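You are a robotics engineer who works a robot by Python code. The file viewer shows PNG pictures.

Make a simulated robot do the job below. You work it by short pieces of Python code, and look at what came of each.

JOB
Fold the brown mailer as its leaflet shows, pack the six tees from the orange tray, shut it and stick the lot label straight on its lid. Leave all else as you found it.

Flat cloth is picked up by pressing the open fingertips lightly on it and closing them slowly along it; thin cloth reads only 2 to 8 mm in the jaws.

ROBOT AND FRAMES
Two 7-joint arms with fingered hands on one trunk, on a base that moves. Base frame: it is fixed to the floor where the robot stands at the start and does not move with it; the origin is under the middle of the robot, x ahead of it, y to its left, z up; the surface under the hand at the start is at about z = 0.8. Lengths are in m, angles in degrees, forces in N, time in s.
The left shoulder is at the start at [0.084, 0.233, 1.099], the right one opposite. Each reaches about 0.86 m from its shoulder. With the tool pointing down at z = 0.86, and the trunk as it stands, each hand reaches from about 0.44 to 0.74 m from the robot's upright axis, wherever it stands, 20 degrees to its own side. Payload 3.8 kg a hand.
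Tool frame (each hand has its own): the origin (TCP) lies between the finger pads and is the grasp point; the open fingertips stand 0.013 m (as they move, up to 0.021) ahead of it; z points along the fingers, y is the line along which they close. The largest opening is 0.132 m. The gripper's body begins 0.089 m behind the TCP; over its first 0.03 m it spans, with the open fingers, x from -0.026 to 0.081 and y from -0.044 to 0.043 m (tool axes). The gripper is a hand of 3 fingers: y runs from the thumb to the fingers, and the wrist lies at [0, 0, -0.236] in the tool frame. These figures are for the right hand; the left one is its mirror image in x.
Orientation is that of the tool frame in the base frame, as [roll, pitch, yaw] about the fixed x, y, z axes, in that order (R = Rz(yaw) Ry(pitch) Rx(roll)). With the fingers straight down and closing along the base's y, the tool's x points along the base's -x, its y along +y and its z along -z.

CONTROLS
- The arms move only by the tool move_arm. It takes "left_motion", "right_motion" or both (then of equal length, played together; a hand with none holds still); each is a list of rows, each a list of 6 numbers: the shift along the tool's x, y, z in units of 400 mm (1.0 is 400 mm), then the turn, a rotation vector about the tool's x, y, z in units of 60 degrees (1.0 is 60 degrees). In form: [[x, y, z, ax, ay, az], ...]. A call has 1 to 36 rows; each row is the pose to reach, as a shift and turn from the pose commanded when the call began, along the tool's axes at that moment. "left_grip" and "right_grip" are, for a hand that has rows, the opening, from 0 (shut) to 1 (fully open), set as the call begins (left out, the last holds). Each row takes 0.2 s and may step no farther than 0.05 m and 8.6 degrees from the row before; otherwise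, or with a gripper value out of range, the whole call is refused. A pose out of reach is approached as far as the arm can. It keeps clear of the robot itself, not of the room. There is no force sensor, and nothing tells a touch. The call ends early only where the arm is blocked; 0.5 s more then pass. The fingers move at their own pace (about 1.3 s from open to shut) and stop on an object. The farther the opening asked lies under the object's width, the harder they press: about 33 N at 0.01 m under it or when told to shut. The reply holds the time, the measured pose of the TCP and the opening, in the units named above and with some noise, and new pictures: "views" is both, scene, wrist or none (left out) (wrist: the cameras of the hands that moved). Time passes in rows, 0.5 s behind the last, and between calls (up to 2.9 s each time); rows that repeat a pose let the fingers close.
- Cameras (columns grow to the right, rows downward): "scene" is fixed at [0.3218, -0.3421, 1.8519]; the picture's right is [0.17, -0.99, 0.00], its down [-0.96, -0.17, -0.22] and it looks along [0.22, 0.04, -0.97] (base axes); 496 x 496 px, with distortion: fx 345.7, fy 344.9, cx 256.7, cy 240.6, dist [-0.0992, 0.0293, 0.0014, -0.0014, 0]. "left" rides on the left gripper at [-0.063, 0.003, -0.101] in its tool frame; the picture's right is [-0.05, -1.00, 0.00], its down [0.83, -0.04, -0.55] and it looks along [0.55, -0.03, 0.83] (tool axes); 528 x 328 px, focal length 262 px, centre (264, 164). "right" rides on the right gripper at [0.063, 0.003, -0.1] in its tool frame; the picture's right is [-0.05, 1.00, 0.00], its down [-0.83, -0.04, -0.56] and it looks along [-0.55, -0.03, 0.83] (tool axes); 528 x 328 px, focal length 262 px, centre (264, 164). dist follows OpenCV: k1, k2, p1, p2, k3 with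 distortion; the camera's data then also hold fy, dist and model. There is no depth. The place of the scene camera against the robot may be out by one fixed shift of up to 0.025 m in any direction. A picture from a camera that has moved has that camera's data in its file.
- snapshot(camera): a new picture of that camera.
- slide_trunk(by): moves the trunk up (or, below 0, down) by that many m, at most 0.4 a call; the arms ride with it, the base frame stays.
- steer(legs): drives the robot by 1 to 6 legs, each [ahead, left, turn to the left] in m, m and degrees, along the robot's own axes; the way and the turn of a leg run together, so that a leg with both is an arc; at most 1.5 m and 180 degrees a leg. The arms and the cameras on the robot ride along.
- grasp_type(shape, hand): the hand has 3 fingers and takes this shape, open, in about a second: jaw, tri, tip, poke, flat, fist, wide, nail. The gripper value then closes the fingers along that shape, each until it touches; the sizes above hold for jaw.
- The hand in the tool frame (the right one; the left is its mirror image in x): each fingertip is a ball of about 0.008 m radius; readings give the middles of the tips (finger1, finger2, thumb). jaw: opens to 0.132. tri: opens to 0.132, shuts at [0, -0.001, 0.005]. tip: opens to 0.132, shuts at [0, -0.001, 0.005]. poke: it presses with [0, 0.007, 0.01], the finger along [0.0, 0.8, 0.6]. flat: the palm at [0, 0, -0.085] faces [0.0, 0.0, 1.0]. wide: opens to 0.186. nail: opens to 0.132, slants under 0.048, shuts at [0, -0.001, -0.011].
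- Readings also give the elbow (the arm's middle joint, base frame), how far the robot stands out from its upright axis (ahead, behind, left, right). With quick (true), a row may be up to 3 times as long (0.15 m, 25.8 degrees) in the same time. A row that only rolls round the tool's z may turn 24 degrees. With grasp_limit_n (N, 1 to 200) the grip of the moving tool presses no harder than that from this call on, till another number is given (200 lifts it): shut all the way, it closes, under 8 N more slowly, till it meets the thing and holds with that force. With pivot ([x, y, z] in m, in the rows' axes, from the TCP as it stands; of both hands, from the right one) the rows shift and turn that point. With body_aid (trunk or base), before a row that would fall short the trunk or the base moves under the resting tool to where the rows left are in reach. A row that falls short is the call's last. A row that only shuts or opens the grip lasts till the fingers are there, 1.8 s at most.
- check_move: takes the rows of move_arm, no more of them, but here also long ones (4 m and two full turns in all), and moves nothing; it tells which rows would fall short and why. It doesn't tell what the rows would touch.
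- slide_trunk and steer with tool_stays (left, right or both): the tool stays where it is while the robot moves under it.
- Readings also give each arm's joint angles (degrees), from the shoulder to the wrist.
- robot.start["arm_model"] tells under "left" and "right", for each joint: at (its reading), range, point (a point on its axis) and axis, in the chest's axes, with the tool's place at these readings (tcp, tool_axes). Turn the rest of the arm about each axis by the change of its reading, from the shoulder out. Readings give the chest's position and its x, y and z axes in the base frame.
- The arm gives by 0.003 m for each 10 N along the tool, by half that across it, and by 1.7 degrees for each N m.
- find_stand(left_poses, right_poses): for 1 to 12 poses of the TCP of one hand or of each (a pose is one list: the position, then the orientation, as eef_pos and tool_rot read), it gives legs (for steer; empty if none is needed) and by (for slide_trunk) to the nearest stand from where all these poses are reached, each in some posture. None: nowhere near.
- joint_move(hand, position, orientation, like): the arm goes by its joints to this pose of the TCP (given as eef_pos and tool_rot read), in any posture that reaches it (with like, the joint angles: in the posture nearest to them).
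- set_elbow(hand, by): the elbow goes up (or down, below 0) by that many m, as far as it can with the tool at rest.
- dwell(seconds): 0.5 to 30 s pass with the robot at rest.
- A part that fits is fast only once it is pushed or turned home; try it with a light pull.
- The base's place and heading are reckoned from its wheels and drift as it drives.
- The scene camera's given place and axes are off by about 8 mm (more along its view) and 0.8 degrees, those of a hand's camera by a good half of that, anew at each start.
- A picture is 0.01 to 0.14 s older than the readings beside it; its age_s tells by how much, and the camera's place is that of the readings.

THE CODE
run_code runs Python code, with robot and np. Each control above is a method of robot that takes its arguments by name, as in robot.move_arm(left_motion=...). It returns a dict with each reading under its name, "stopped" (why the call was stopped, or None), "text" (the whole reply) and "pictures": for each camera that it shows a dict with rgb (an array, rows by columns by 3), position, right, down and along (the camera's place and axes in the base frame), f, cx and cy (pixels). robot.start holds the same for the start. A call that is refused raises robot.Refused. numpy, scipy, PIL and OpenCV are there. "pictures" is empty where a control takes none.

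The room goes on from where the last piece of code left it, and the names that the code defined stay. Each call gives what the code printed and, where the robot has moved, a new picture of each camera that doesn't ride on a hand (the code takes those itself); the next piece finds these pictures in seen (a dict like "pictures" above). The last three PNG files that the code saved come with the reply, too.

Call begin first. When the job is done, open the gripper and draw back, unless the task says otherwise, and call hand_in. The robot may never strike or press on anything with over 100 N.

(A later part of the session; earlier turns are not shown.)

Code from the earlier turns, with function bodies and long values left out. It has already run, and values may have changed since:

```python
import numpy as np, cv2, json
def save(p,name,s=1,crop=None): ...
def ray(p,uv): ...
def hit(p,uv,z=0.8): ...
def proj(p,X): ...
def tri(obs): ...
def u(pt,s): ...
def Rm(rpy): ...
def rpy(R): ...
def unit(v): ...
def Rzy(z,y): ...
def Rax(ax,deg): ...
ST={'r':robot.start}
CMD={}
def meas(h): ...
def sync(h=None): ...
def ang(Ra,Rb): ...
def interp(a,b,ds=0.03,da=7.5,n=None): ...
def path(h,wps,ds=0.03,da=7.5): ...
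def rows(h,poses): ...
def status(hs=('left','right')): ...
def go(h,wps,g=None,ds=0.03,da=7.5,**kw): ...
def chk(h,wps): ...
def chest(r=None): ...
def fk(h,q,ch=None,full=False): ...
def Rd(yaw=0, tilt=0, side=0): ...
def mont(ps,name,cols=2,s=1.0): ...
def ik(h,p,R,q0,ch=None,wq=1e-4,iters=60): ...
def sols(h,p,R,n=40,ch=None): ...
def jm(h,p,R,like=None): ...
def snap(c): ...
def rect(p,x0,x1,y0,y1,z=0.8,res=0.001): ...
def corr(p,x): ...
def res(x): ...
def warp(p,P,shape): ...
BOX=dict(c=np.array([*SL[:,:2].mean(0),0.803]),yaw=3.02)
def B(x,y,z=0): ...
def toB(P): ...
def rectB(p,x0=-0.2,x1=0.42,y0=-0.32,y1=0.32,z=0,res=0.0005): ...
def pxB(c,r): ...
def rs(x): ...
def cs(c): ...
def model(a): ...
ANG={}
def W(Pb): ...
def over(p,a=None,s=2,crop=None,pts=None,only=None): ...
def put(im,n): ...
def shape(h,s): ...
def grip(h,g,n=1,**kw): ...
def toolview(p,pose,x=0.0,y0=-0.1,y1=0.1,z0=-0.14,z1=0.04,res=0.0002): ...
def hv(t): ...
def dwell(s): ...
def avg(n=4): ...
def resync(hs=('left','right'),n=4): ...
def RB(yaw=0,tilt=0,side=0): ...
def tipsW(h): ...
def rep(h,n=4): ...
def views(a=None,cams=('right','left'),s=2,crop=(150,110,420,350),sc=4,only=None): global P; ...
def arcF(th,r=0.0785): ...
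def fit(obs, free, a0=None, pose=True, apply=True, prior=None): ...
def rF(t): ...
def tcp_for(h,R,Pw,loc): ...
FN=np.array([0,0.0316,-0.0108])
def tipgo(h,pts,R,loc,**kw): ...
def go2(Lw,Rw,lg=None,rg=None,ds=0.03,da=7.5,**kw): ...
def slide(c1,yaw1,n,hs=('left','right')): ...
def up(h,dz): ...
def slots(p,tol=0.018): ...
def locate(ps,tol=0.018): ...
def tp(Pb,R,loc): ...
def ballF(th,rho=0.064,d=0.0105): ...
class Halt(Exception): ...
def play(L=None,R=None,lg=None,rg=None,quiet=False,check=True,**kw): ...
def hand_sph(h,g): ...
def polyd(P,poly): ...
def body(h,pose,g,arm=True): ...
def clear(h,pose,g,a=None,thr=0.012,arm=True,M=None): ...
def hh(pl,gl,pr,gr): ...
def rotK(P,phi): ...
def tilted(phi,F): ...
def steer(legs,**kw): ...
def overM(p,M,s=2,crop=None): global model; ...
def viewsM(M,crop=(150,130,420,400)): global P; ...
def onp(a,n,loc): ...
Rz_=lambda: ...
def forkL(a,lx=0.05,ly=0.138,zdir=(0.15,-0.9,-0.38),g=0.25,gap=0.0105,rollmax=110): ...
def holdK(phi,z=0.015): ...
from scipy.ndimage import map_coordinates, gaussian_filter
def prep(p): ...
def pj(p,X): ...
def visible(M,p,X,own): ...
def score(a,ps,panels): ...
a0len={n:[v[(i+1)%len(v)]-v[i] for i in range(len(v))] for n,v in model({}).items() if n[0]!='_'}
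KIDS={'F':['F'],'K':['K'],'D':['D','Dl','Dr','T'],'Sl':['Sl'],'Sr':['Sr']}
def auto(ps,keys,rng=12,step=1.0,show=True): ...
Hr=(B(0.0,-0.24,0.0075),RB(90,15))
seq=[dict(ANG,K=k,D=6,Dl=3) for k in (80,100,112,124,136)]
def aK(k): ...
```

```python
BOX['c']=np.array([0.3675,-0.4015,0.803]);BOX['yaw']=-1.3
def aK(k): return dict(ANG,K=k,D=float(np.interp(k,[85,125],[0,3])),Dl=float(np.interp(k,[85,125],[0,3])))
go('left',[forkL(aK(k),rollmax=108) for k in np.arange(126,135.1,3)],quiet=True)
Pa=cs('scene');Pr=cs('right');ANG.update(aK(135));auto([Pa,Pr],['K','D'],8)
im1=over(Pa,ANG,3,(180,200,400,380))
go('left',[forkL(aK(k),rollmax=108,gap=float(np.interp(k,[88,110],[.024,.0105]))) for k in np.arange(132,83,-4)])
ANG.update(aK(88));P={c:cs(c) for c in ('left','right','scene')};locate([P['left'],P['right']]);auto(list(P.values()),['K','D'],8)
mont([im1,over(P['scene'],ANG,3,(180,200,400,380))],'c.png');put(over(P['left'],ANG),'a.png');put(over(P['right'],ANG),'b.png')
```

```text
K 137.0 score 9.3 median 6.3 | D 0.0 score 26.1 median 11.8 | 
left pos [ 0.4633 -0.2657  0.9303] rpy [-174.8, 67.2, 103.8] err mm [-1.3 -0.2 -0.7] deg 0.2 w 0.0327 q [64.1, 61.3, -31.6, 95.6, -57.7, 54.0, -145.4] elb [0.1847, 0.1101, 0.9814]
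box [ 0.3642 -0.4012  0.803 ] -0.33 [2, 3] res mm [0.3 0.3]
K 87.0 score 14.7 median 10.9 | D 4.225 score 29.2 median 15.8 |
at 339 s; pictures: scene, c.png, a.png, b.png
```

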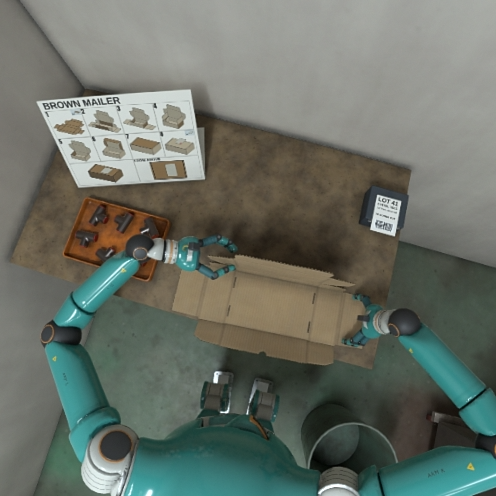

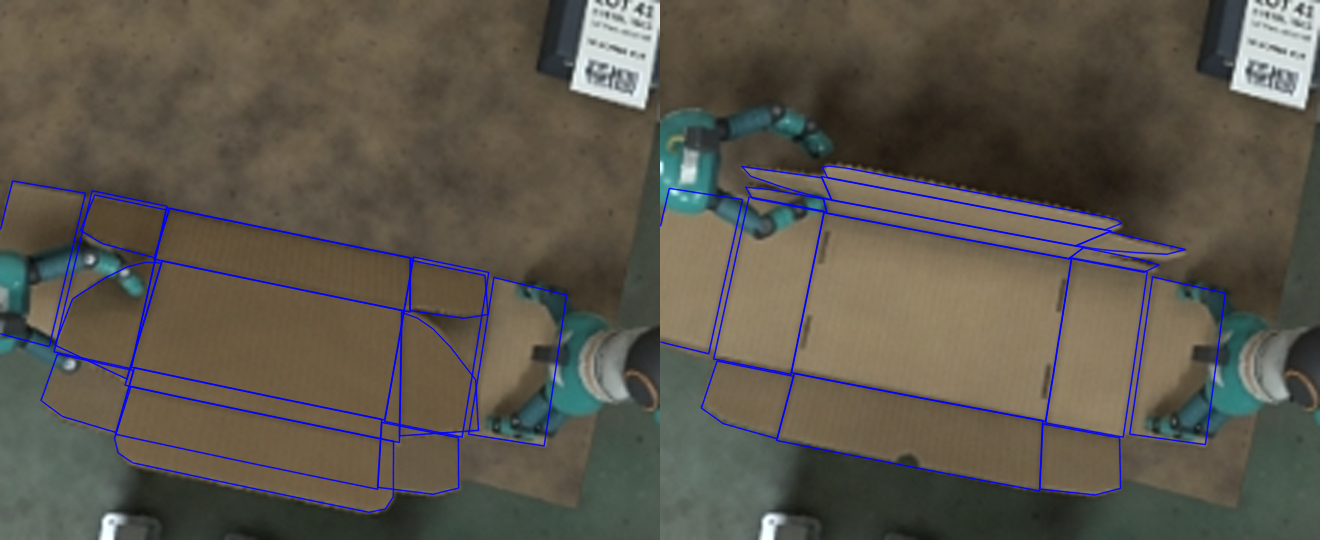

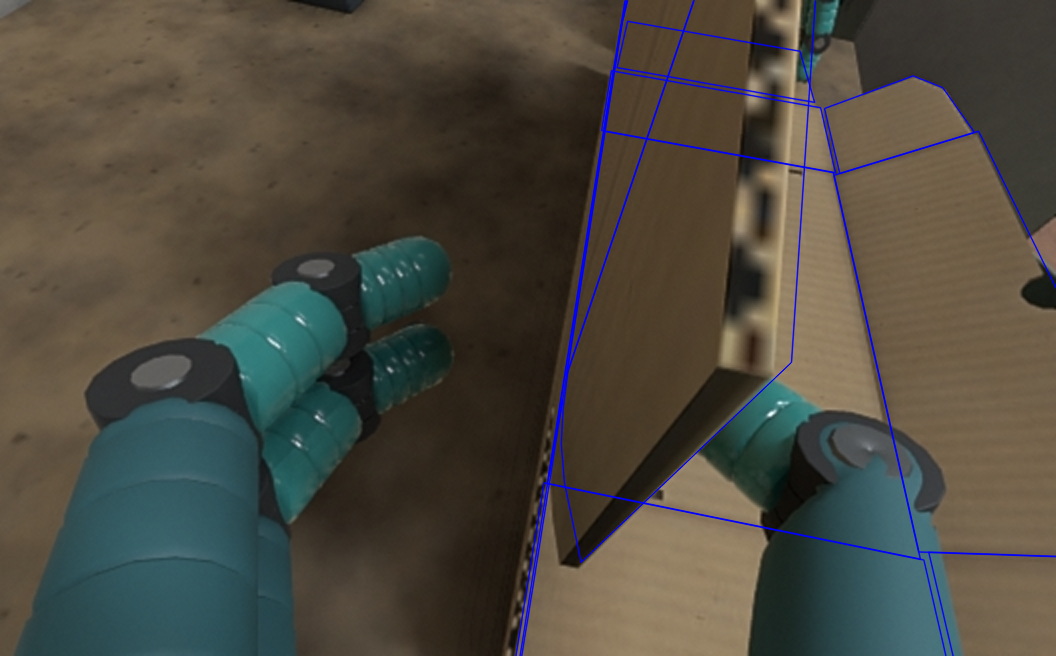

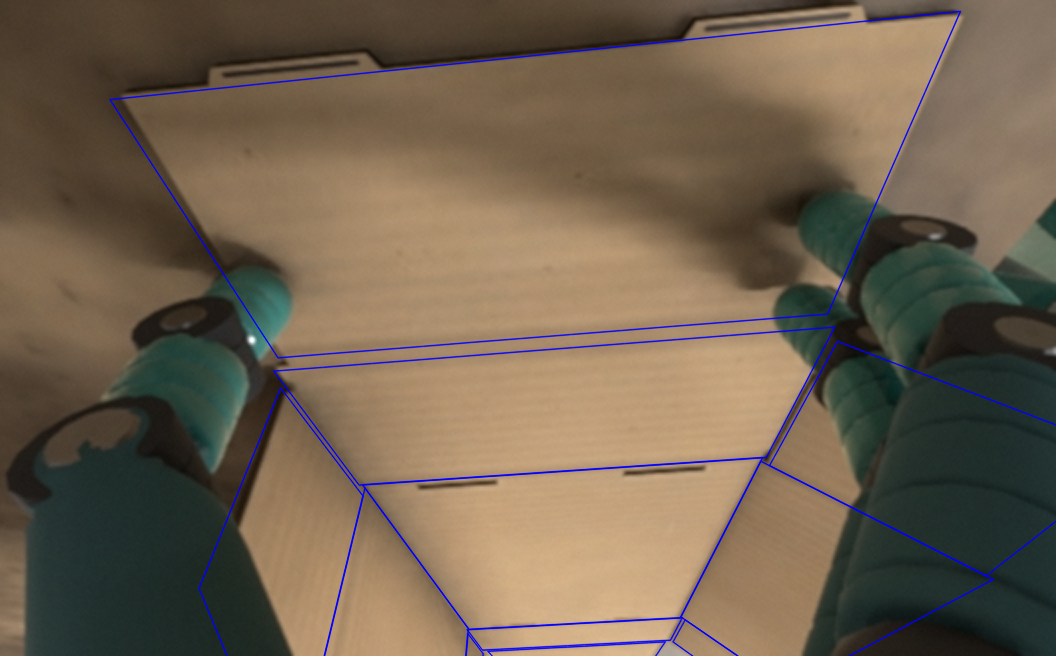

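```python
ANG.update(K=90,D=0,Dl=0)
go('left',[forkL(ANG,gap=0.024,rollmax=108),forkL(ANG,ly=0.23,gap=0.024,rollmax=108)],ds=0.015,quiet=True)
go('right',[up('right',0.015)],ds=0.006,quiet=True)
go('right',[(B(-0.04,-0.24,0.14),RB(90,10))],quiet=True)
go('left',[(B(-0.02,0.25,0.16),RB(-30,10,-30)),(B(-0.03,0.2,0.15),RB(45,20,-10))],g=0.7,quiet=True)
P={c:cs(c) for c in ('left','right','scene')};locate([P['left'],P['right']]);auto(list(P.values()),['F','K','D'],6)
views(ANG,crop=(150,170,420,400))
Hl=(B(0.033,0.045,0.0085),RB(0,25,-2.5));Rn=RB(90,0,-15);Y=np.array([0,-0.07,0])
for f in (38,70,100,120,135):
    a=dict(ANG,F=f);pr=tp(ballF(f,0.06)+Y,Rn,FN);print(f,clear('left',Hl,.7,a,0.02),clear('right',pr,'nail',a,0.02),hh(Hl,.7,pr,'nail'))
```

```text
box [ 0.3699 -0.3981  0.803 ] 0.32 [1, 0, 2, 3] res mm [0.2 0.6 0.3 0.8]
F 38.0 score 35.3 median 34.2 | K 91.0 score 20.2 median 17.5 | D -6.0 score 34.8 median 20.8 | 
38 {'base': (-7, 'f3'), 'D': (18, 'cam'), 'Sl': (13, 'f2'), 'table': (-8, 'f3')} {'F': (2, 'f3')} (65, 't1', 't2')
70 {'base': (-7, 'f3'), 'D': (18, 'cam'), 'Sl': (13, 'f2'), 'table': (-8, 'f3')} {'F': (2, 'f3')} (44, 'neck', 'aux')
100 {'base': (-7, 'f3'), 'F': (16, 'aux'), 'D': (18, 'cam'), 'Sl': (13, 'f2'), 'table': (-8, 'f3')} {'F': (2, 'f3')} (28, 'neck', 'aux')
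120 {'base': (-7, 'f3'), 'D': (18, 'cam'), 'Sl': (13, 'f2'), 'table': (-8, 'f3')} {'F': (3, 'f3')} (23, 'neck', 'aux')
135 {'base': (-7, 'f3'), 'F': (11, 'f1'), 'D': (18, 'cam'), 'Sl': (13, 'f2'), 'table': (-8, 'f3')} {'F': (3, 'f3')} (22, 'neck', 'aux')
at 350 s; pictures: scene, a.png, b.png, c.png
```

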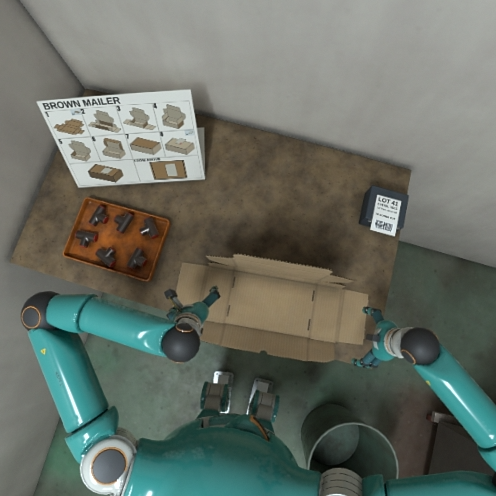

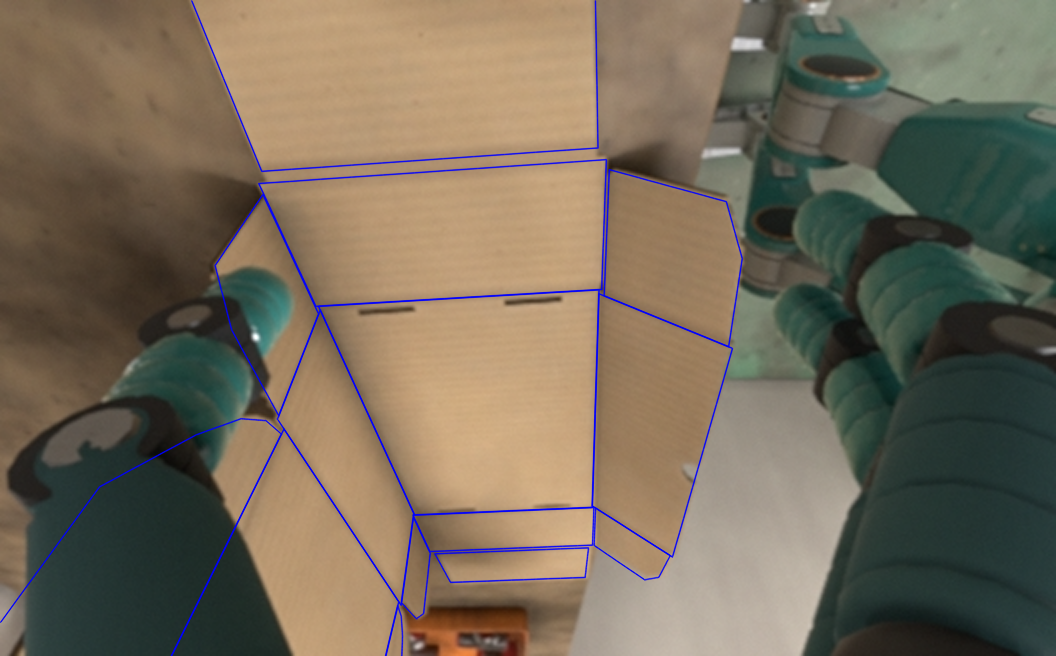

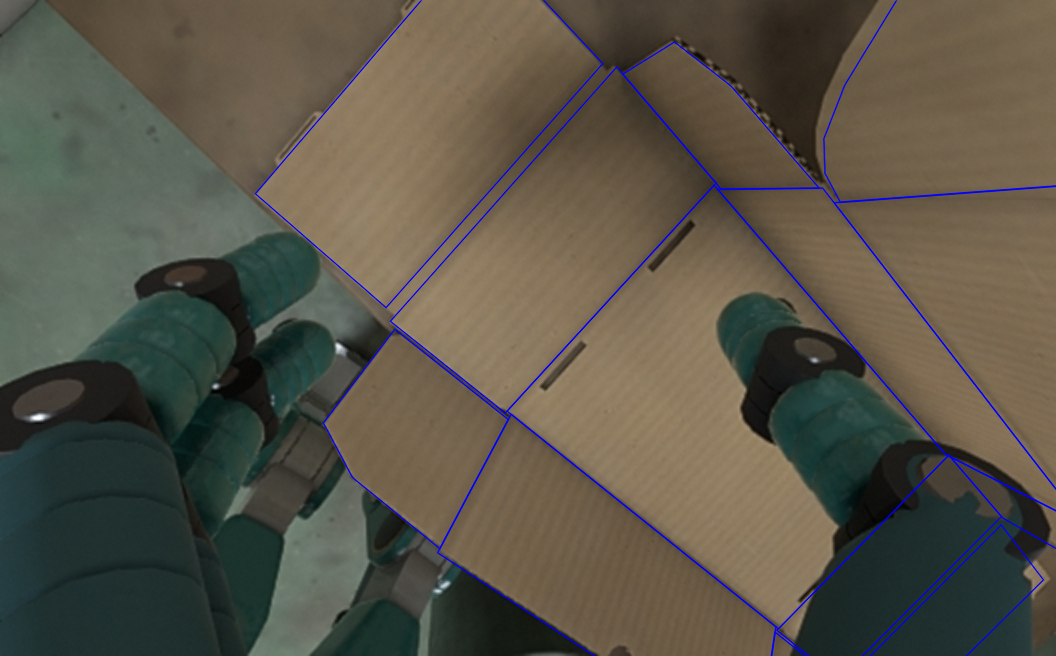

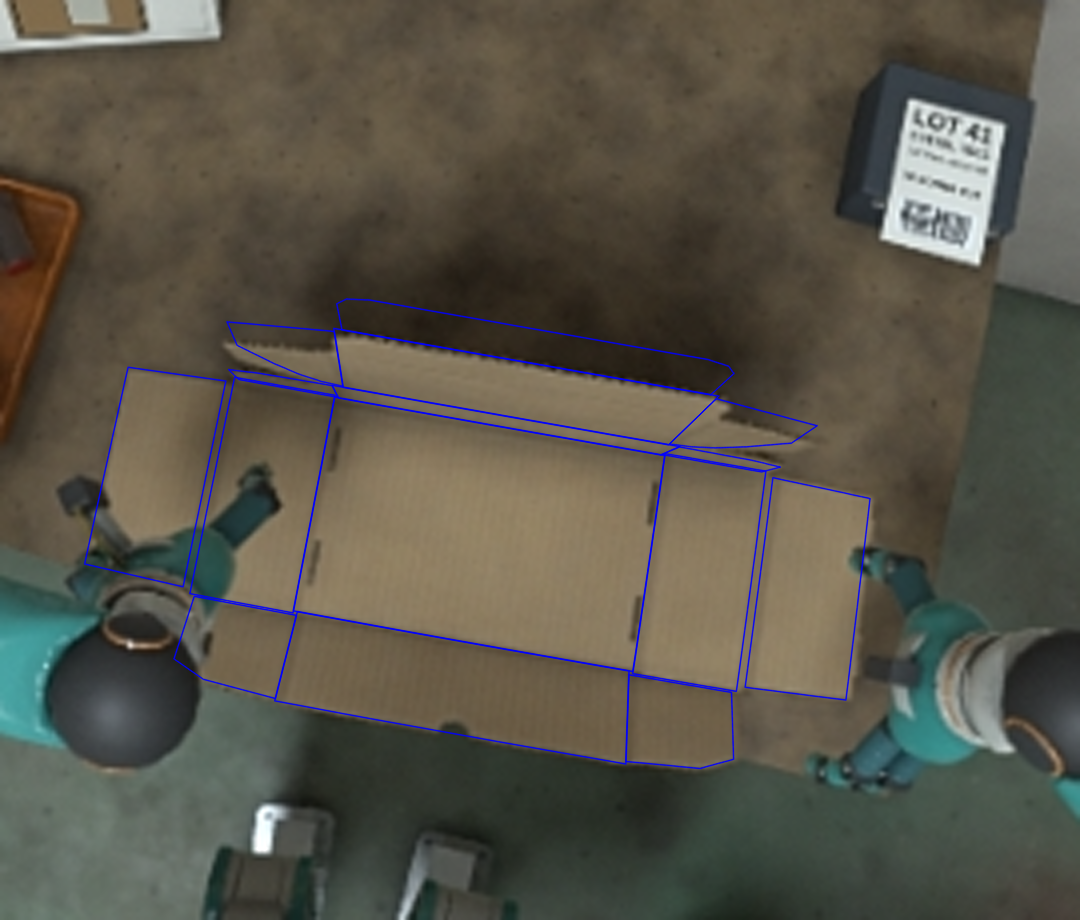

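```python
ANG.update(K=91,D=0,F=38)
Hl=(B(0.031,0.045,0.009),RB(0,26,-2.5));Y=np.array([0,-0.08,0])
print(clear('left',Hl,.7,thr=0.02))
go('left',[(B(-0.01,0.06,0.12),Hl[1]),(Hl[0]+[0,0,0.02],Hl[1])],quiet=True);go('left',[Hl],ds=0.006,quiet=True);rep('left',2)
shape('right','nail')
go('right',[tp((-0.165,-0.1,0.11),Rn,FN)],g=0.36,quiet=True)
go('right',[tp((-0.165,-0.08,0.03),Rn,FN),tp(ballF(35,0.06)+Y,Rn,FN)],ds=0.02,quiet=True)
go('right',[tp(ballF(f,0.06)+Y,Rn,FN) for f in np.arange(40,101,5)],quiet=True)
ANG['F']=100;views(ANG,crop=(150,170,420,400))
```

```text
{'base': (-7, 'f3'), 'D': (13, 'cam'), 'Sl': (13, 'f2'), 'table': (-8, 'f3')}
WARN left off by 0.0104
left cmd [0.031 0.045 0.009] meas [0.0303 0.0421 0.0202] d [-0.7 -2.9 11.2] rot [-1.8 -0.4  0.7] tipsB [[0.0444, 0.0962, 0.0208], [0.0228, 0.0967, 0.0095], [0.0315, -0.0122, 0.0173]]
right nail 0.1321 [[0.0121, 0.0743, 0.0049], [-0.0124, 0.0735, 0.0044], [0.0003, -0.0751, 0.0039]]
Traceback (most recent call last):
  File "code62", line 7, in <module>
    go('right',[tp((-0.165,-0.1,0.11),Rn,FN)],g=0.36,quiet=True)
    ~~^^^^^^^^^^^^^^^^^^^^^^^^^^^^^^^^^^^^^^^^^^^^^^^^^^^^^^^^^^
  File "code3", line 56, in go
    return play(L=ps,lg=g,**kw) if h=='left' else play(R=ps,rg=g,**kw)
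                                                  ~~~~^^^^^^^^^^^^^^^^
  File "code42", line 15, in play
    if 'short' in t: raise Halt('NOT MOVED: '+t)
                     ^^^^^^^^^^^^^^^^^^^^^^^^^^^
Halt: NOT MOVED: right hand would fall short: row 4, 5, 6 (row 4: joint 1, 4 at its end (1 is at the shoulder); short by 0.006 m and 1.0 degrees; another posture of the arm reaches the last pose; with body_aid the robot looks for a place from which the rows are in reach)
right fingertips at the last pose, as now bent (base frame): [[0.168, -0.512, 0.887], [0.168, -0.488, 0.887], [0.312, -0.499, 0.926]]
at 356 s; pictures: scene
```

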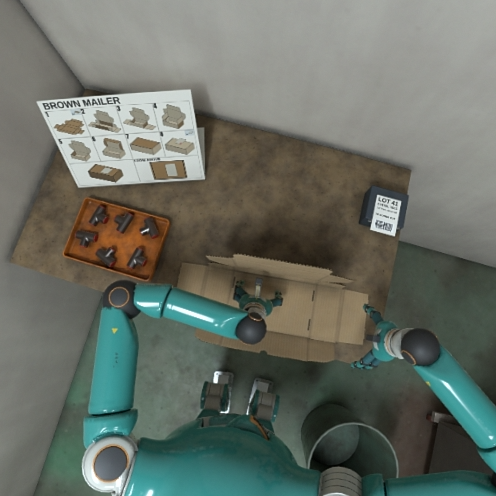

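```python
def holdpose(x,y,yaw,tilt,g,press=0.006,z0=0.0):
    yy=0.008+0.066*g;T=np.array([[.012,yy,.005],[-.012,yy,.005],[0,-yy-.001,.004]])
    best=None
    for s in np.arange(-15,15,0.1):
        R=RB(yaw,tilt,s);z=(T@R.T)[:,2];e=abs(min(z[:2])-z[2]+0.0007)
        if best is None or e<best[0]:best=(e,R,z[2])
    r=0.008+np.interp(g,[0.4,0.9],[0.0012,0])
    return (B(x,y,z0+r-best[2]-press),best[1])
Hl=holdpose(0.031,0.045,0,26,.7)
go('left',[up('left',0.02)],ds=0.007,quiet=True)
go('left',[(Hl[0]+[0,0,0.015],Hl[1])],quiet=True);go('left',[Hl],ds=0.006,quiet=True);rep('left',2)
Rn=RB(90,0,-10)
go('right',[tp((-0.162,-0.12,0.09),Rn,FN),tp((-0.162,-0.08,0.075),Rn,FN)],g=0.36,quiet=True)
print(clear('right',tp((-0.162,-0.08,0.03),Rn,FN),'nail'))
go('right',[tp((-0.162,-0.08,0.035),Rn,FN),tp(ballF(35,0.062)+Y,Rn,FN)],ds=0.02,quiet=True)
go('right',[tp(ballF(f,0.062)+Y,Rn,FN) for f in np.arange(40,101,5)],quiet=True)
ANG['F']=100;views(ANG,crop=(150,170,420,400))
```

```text
left cmd [0.031  0.045  0.0088] meas [0.031  0.0424 0.0167] d [ 0.  -2.6  7.9] rot [ 0.4 -0.6  0.1] tipsB [[0.0431, 0.0968, 0.0201], [0.0213, 0.0979, 0.0092], [0.0343, -0.011, 0.011]]
Traceback (most recent call last):
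  File "code63", line 14, in <module>
    go('right',[tp((-0.162,-0.12,0.09),Rn,FN),tp((-0.162,-0.08,0.075),Rn,FN)],g=0.36,quiet=True)
    ~~^^^^^^^^^^^^^^^^^^^^^^^^^^^^^^^^^^^^^^^^^^^^^^^^^^^^^^^^^^^^^^^^^^^^^^^^^^^^^^^^^^^^^^^^^^
  File "code3", line 56, in go
    return play(L=ps,lg=g,**kw) if h=='left' else play(R=ps,rg=g,**kw)
                                                  ~~~~^^^^^^^^^^^^^^^^
  File "code42", line 15, in play
    if 'short' in t: raise Halt('NOT MOVED: '+t)
                     ^^^^^^^^^^^^^^^^^^^^^^^^^^^
Halt: NOT MOVED: right hand would fall short: row 5, 6, 7, 8 (row 5: joint 1, 3, 4 at its end (1 is at the shoulder); short by 0.01 m and 1.0 degrees; the last pose is in reach with the trunk moved by -0.05 m; with body_aid the robot looks for a place from which the rows are in reach)
right fingertips at the last pose, as now bent (base frame): [[0.168, -0.492, 0.855], [0.168, -0.468, 0.855], [0.315, -0.48, 0.882]]
at 360 s; pictures: scene
```

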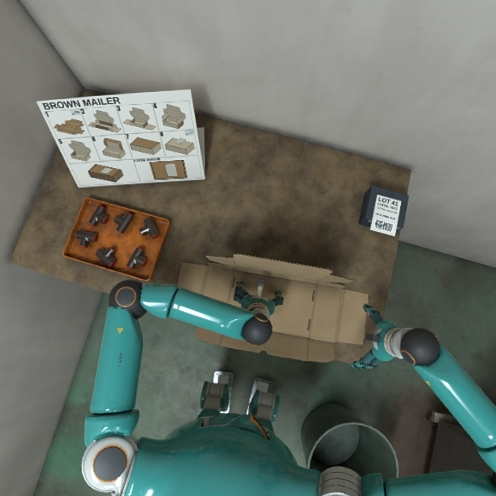

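```python
go('left',[up('left',0.02)],ds=0.007,quiet=True);go('left',[(B(-0.01,0.06,0.1),None)],quiet=True)
steer([[-0.06,0,0]])
locate([cs('left'),cs('right')])
Hl=holdpose(0.031,0.045,0,26,.7,0.0045)
go('left',[(Hl[0]+[0,0,0.015],Hl[1])],quiet=True);go('left',[Hl],ds=0.006,quiet=True);rep('left',2)
Rn=RB(90,0,-12)
go('right',[tp((-0.162,-0.12,0.09),Rn,FN),tp((-0.162,-0.08,0.075),Rn,FN)],g=0.36,quiet=True)
go('right',[tp((-0.162,-0.08,0.035),Rn,FN),tp(ballF(35,0.062)+Y,Rn,FN)],ds=0.02,quiet=True)
go('right',[tp(ballF(f,0.062)+Y,Rn,FN) for f in np.arange(40,101,5)],quiet=True)
ANG['F']=100;views(ANG,crop=(150,170,420,400))
```

```text
steer None [-0.1516, -0.3608, -0.1] [0.498, 0.28, 0.358, 0.599]
box [ 0.3702 -0.3966  0.803 ] 0.86 [0, 2, 2, 3, 0, 1] res mm [0.3 1.7 0.5 0.1 0.8 1.2]
left cmd [0.031  0.045  0.0103] meas [0.0316 0.0455 0.0162] d [0.6 0.5 5.9] rot [ 0.5 -0.6 -0.1] tipsB [[0.0436, 0.1, 0.0194], [0.0221, 0.1008, 0.0097], [0.0345, -0.0088, 0.0104]]
at 376 s; pictures: scene, a.png, b.png, c.png
```

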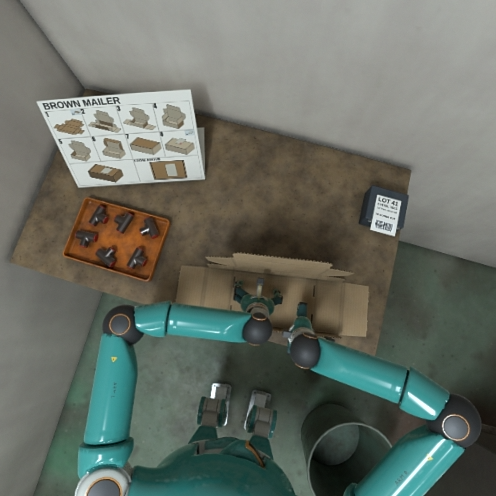

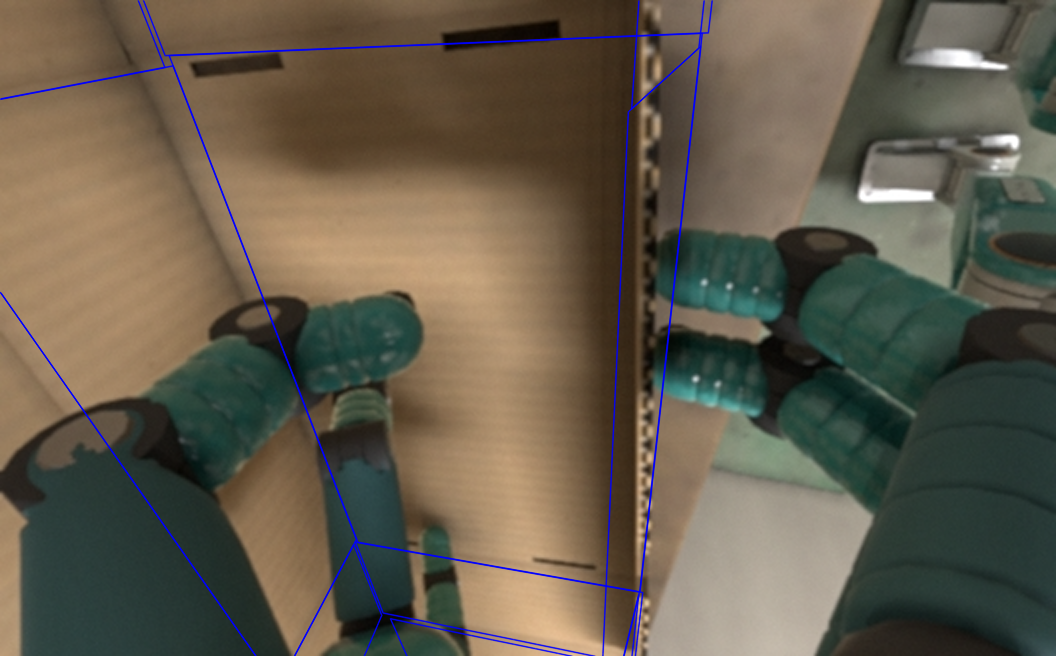

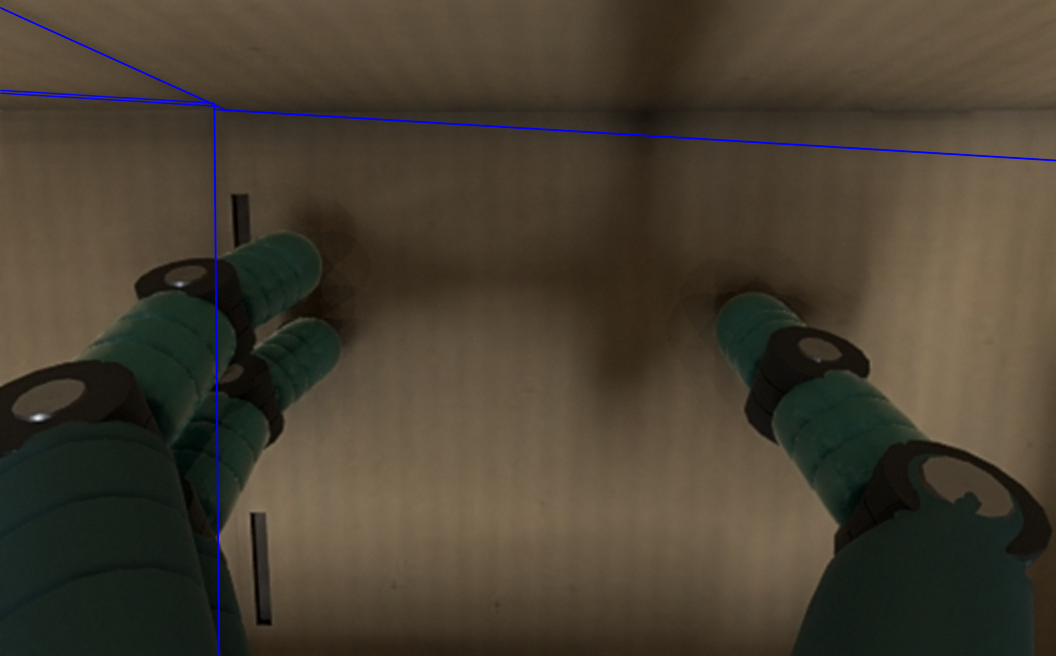

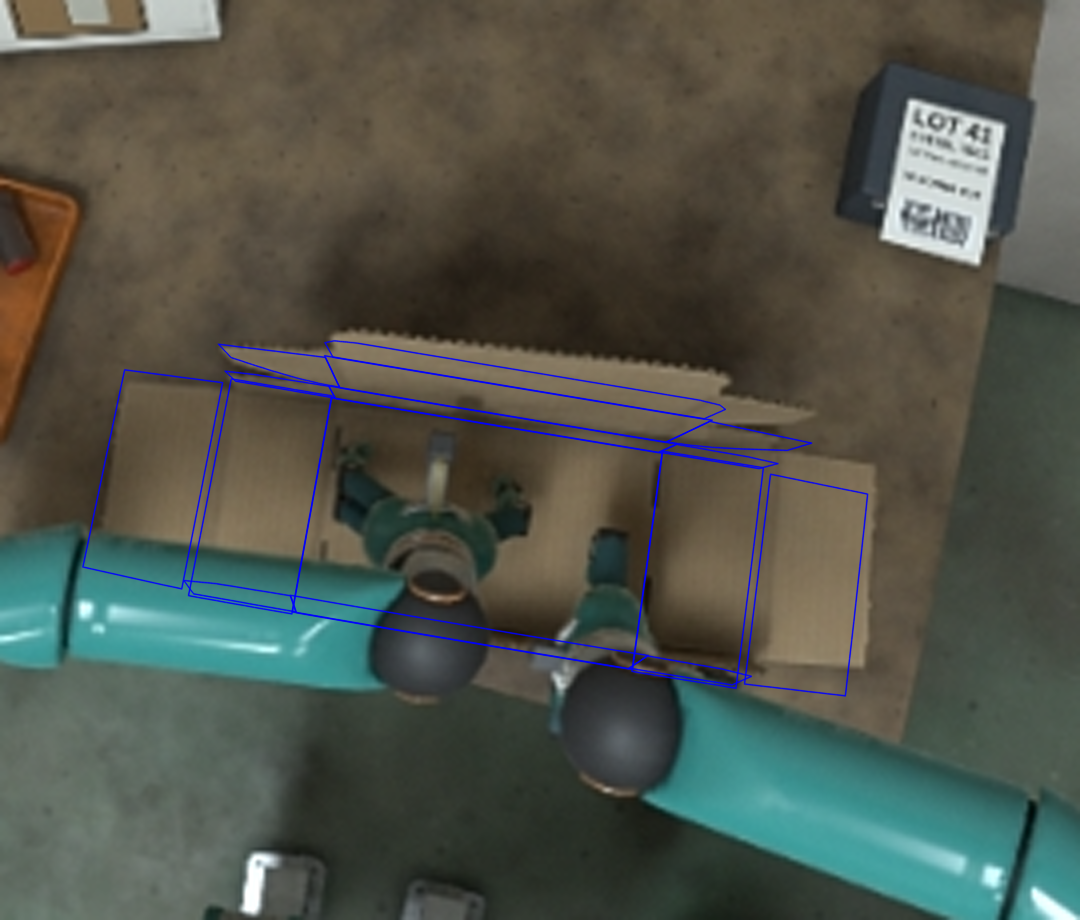

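```python
BOX['yaw']+=3.3;BOX['c']=BOX['c']+[0.006,-0.004,0]
locate([P['left'],P['right']])
go('left',[up('left',-0.002)],quiet=True)
Rn=RB(90,0,-12)
print(clear('left',meas('left'),.7,dict(ANG,F=133),0.02),hh(meas('left'),.7,tp(ballF(133,0.062)+Y,Rn,FN),'nail'))
go('right',[tp(ballF(f,0.062)+Y,Rn,FN) for f in np.arange(96,121,4)],quiet=True)
P={c:cs(c) for c in ('left','right')};locate(list(P.values()))
Rn=RB(90,0,-12)
go('right',[tp(ballF(f,0.062)+Y,Rn,FN) for f in np.arange(122,131.1,3)])
ANG['F']=131;views(ANG,crop=(150,170,420,400))
```

```text
box [ 0.3785 -0.4013  0.803 ] 4.05 [0, 2, 3, 0] res mm [1.  0.1 0.1 1. ]
WARN left off by 0.0091
{'base': (2, 'f3'), 'F': (11, 'f1'), 'Fl': (18, 'f1'), 'D': (20, 'cam'), 'Sl': (19, 'f3'), 'table': (5, 'f3')} (24, 'neck', 'aux')
box [ 0.3816 -0.4014  0.803 ] 6.03 [0, 3] res mm [0.1 0.1]
right pos [ 0.3725 -0.4814  0.8532] rpy [-168.0, 0.1, -84.0] err mm [-1.9  1.2  0.5] deg 0.1 w 0.0471 q [122.1, 60.0, -100.4, 109.2, -92.3, 64.1, 70.2] elb [0.2118, -0.7435, 1.1858]
at 380 s; pictures: scene, a.png, b.png, c.png
```

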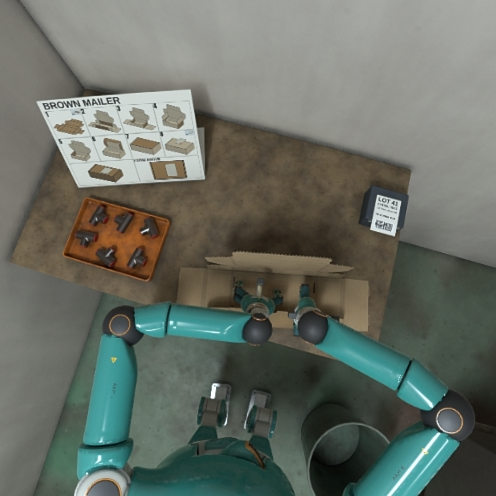

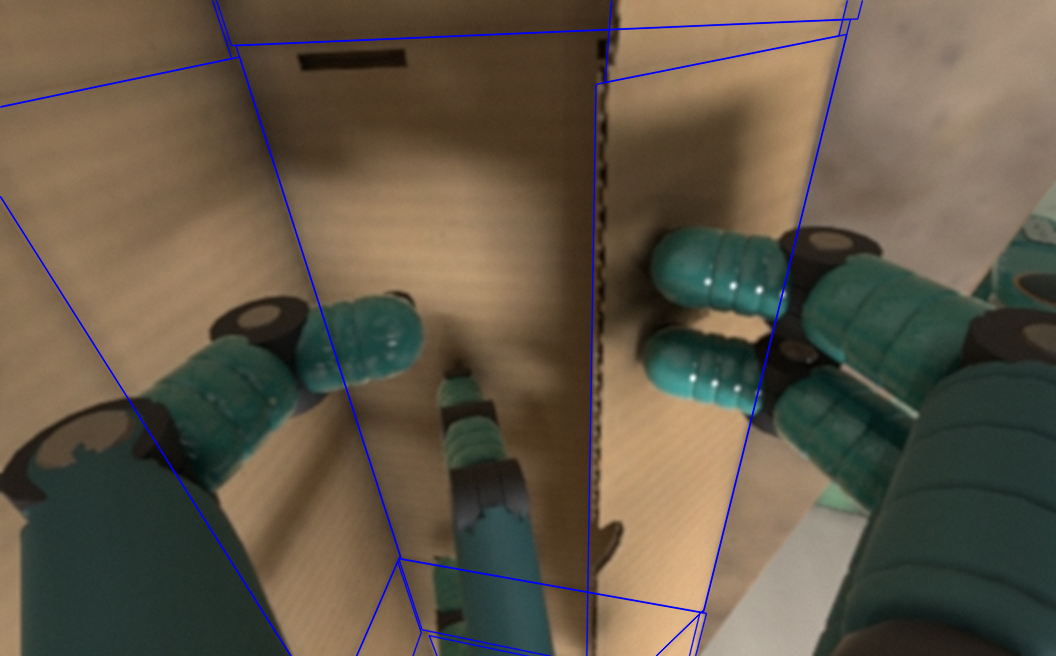

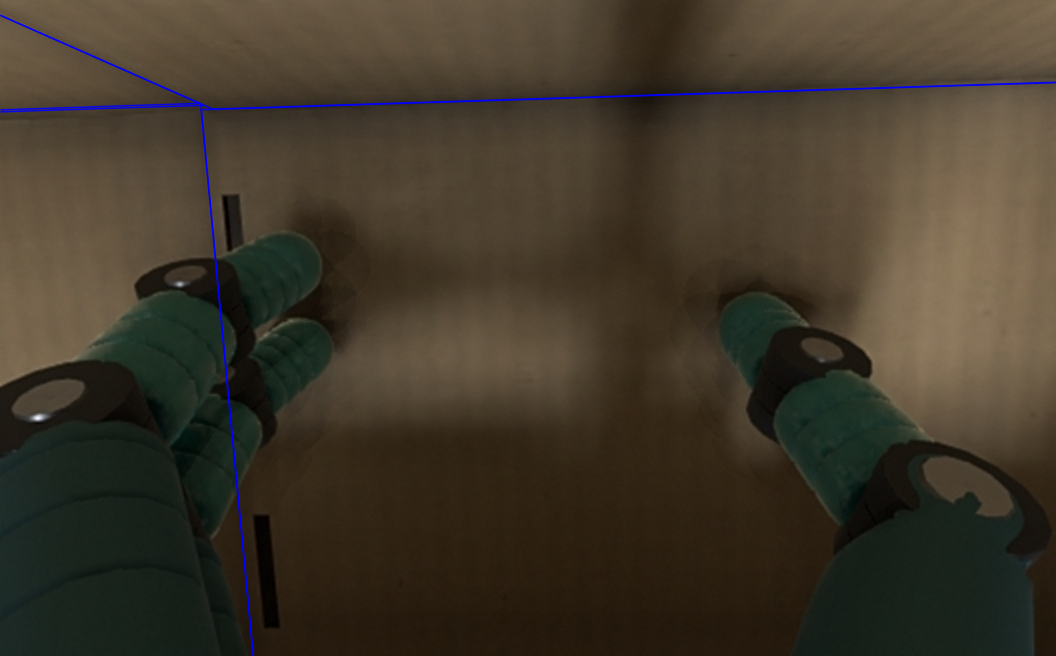

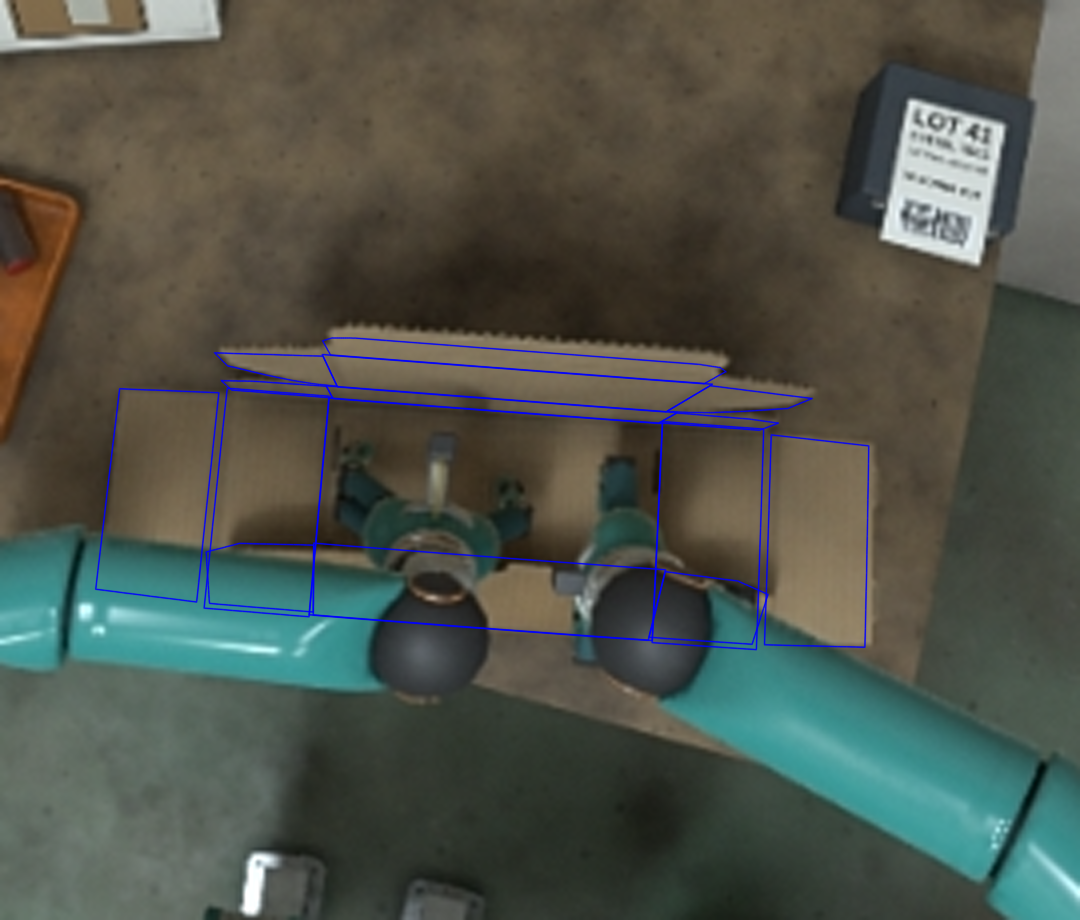

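```python
go('right',[tp(ballF(134,0.062)+Y,Rn,FN)],quiet=True)
go('right',[tp(ballF(f,0.062)+Y,Rn,FN) for f in np.arange(128,73,-6)],quiet=True)
go('right',[tp((-0.115,-0.09,0.12),Rn,FN),(B(-0.05,-0.22,0.14),RB(90,10))],quiet=True)
go('left',[up('left',0.015)],ds=0.005,quiet=True);go('left',[(B(0.0,0.05,0.11),None),(B(-0.03,0.2,0.15),RB(70,10,-5))],quiet=True)
ANG.update(F=88,K=90)
P={c:cs(c) for c in ('left','right','scene')};locate([P['left'],P['right']]);auto(list(P.values()),['F','K'],8,0.5)
views(ANG,crop=(150,170,420,400))
```

```text
box [ 0.3824 -0.403   0.803 ] 6.57 [1, 0, 3, 2, 2, 3, 0, 1] res mm [0.6 0.2 1.8 1.1 0.5 0.7 1.2 1.3]
F 90.5 score 59.3 median 40.7 | K 97.5 score 15.2 median 10.5 |
at 389 s; pictures: scene, a.png, b.png, c.png
```

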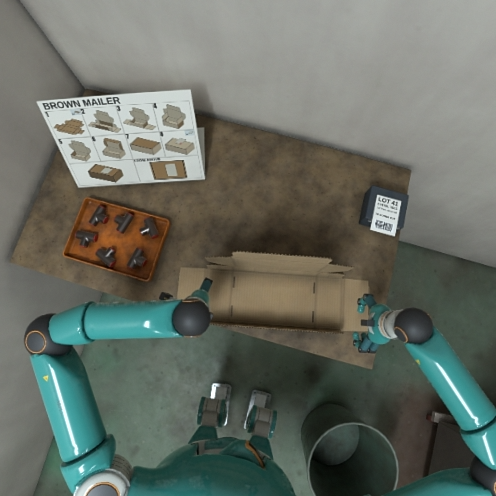

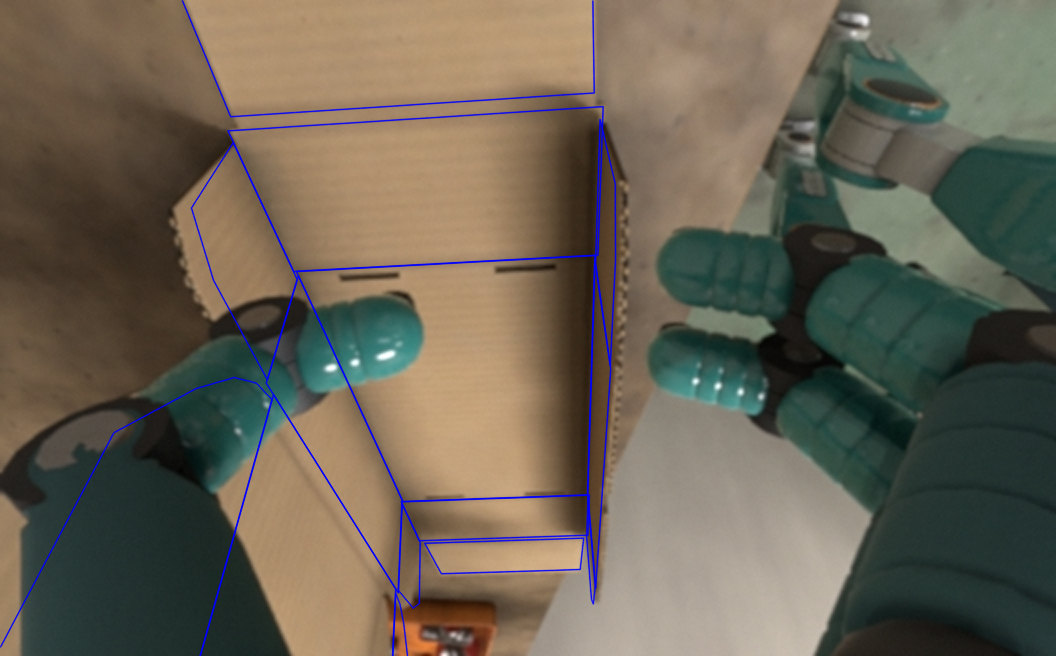

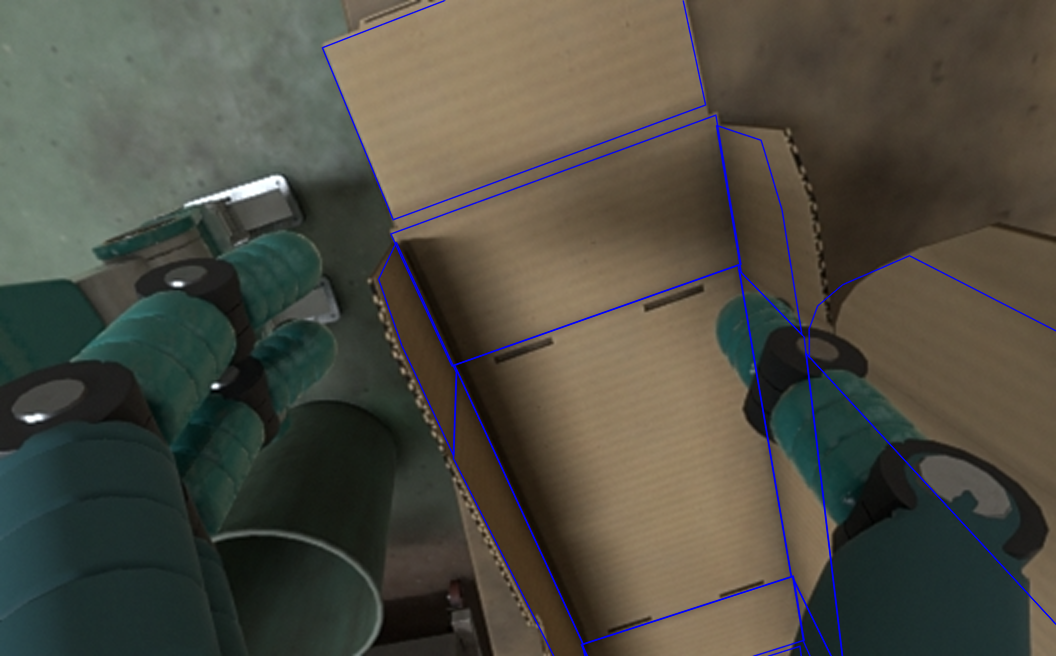

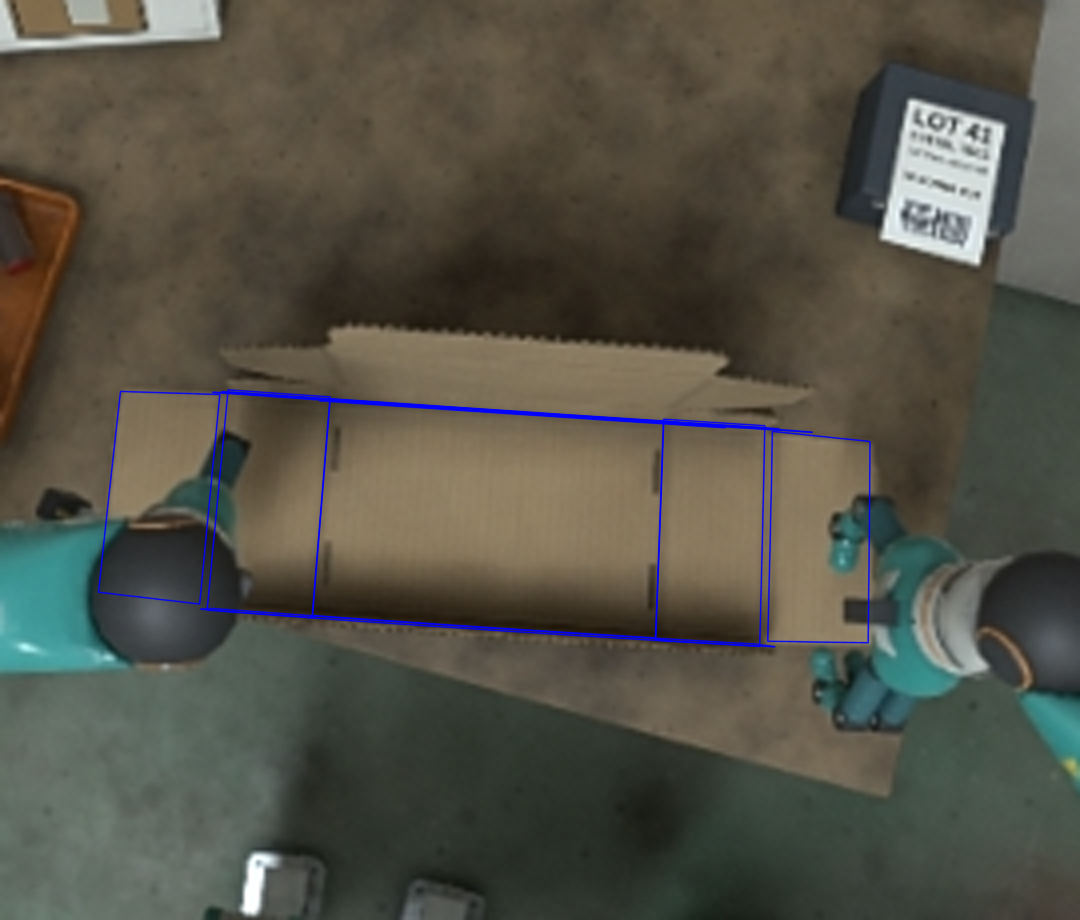

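```python
ANG.update(K=90,F=88)
fit([(P['right'],u((177,207),2),'Kr',2),(P['right'],u((622,183),2),'Fr',2),(P['left'],u((783,131),2),'Kl',2),(P['left'],u((377,281),2),'Fl',2)],['F','K'],pose=False)
go2([(B(-0.03,0.27,0.15),RB(90,-10))],[(B(-0.03,-0.27,0.15),RB(90,10))],quiet=True)
shape('left','wide');shape('right','wide')
WT=[]
for g in [1,0.9,0.8,0.7,0.55,0.4,0.3,0.2]:
    play(L=[CMD['left']]*2,R=[CMD['right']]*2,lg=g,rg=g,quiet=True);r=ST['r']
    t=(np.array(r['left_fingertips'])+np.array(r['right_fingertips']))/2;WT.append([g,t[:2,1].mean(),t[:2,2].mean(),t[2,1],t[2,2]])
WT=np.array(WT)[::-1];print(WT)
```

```text
{'F': np.float64(88.8), 'K': np.float64(91.0)} box [ 0.3824 -0.403   0.803 ] 6.57 res [-2.4  1.2 -1.1  0.1 -2.   1.3 -1.5 -0.4]
left wide 0.1848 [[-0.0121, 0.1014, -0.0123], [0.0124, 0.1015, -0.0119], [-0.0004, -0.0989, -0.0127]]
right wide 0.1846 [[0.0124, 0.1017, -0.013], [-0.0121, 0.1012, -0.0119], [-0.0004, -0.1008, -0.0143]]
[[ 0.2     0.0263  0.0054 -0.0279  0.0037]
 [ 0.3     0.0351  0.0052 -0.0367  0.0043]
 [ 0.4     0.0447  0.0048 -0.0459  0.0037]
 [ 0.55    0.0588  0.0052 -0.0602  0.0037]
 [ 0.7     0.0729  0.0057 -0.0746  0.0037]
 [ 0.8     0.0821  0.     -0.0832  0.    ]
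 [ 0.9     0.091  -0.0059 -0.0923 -0.0082]
 [ 1.      0.1014 -0.0122 -0.1014 -0.0153]]
at 404 s; pictures: scene
```

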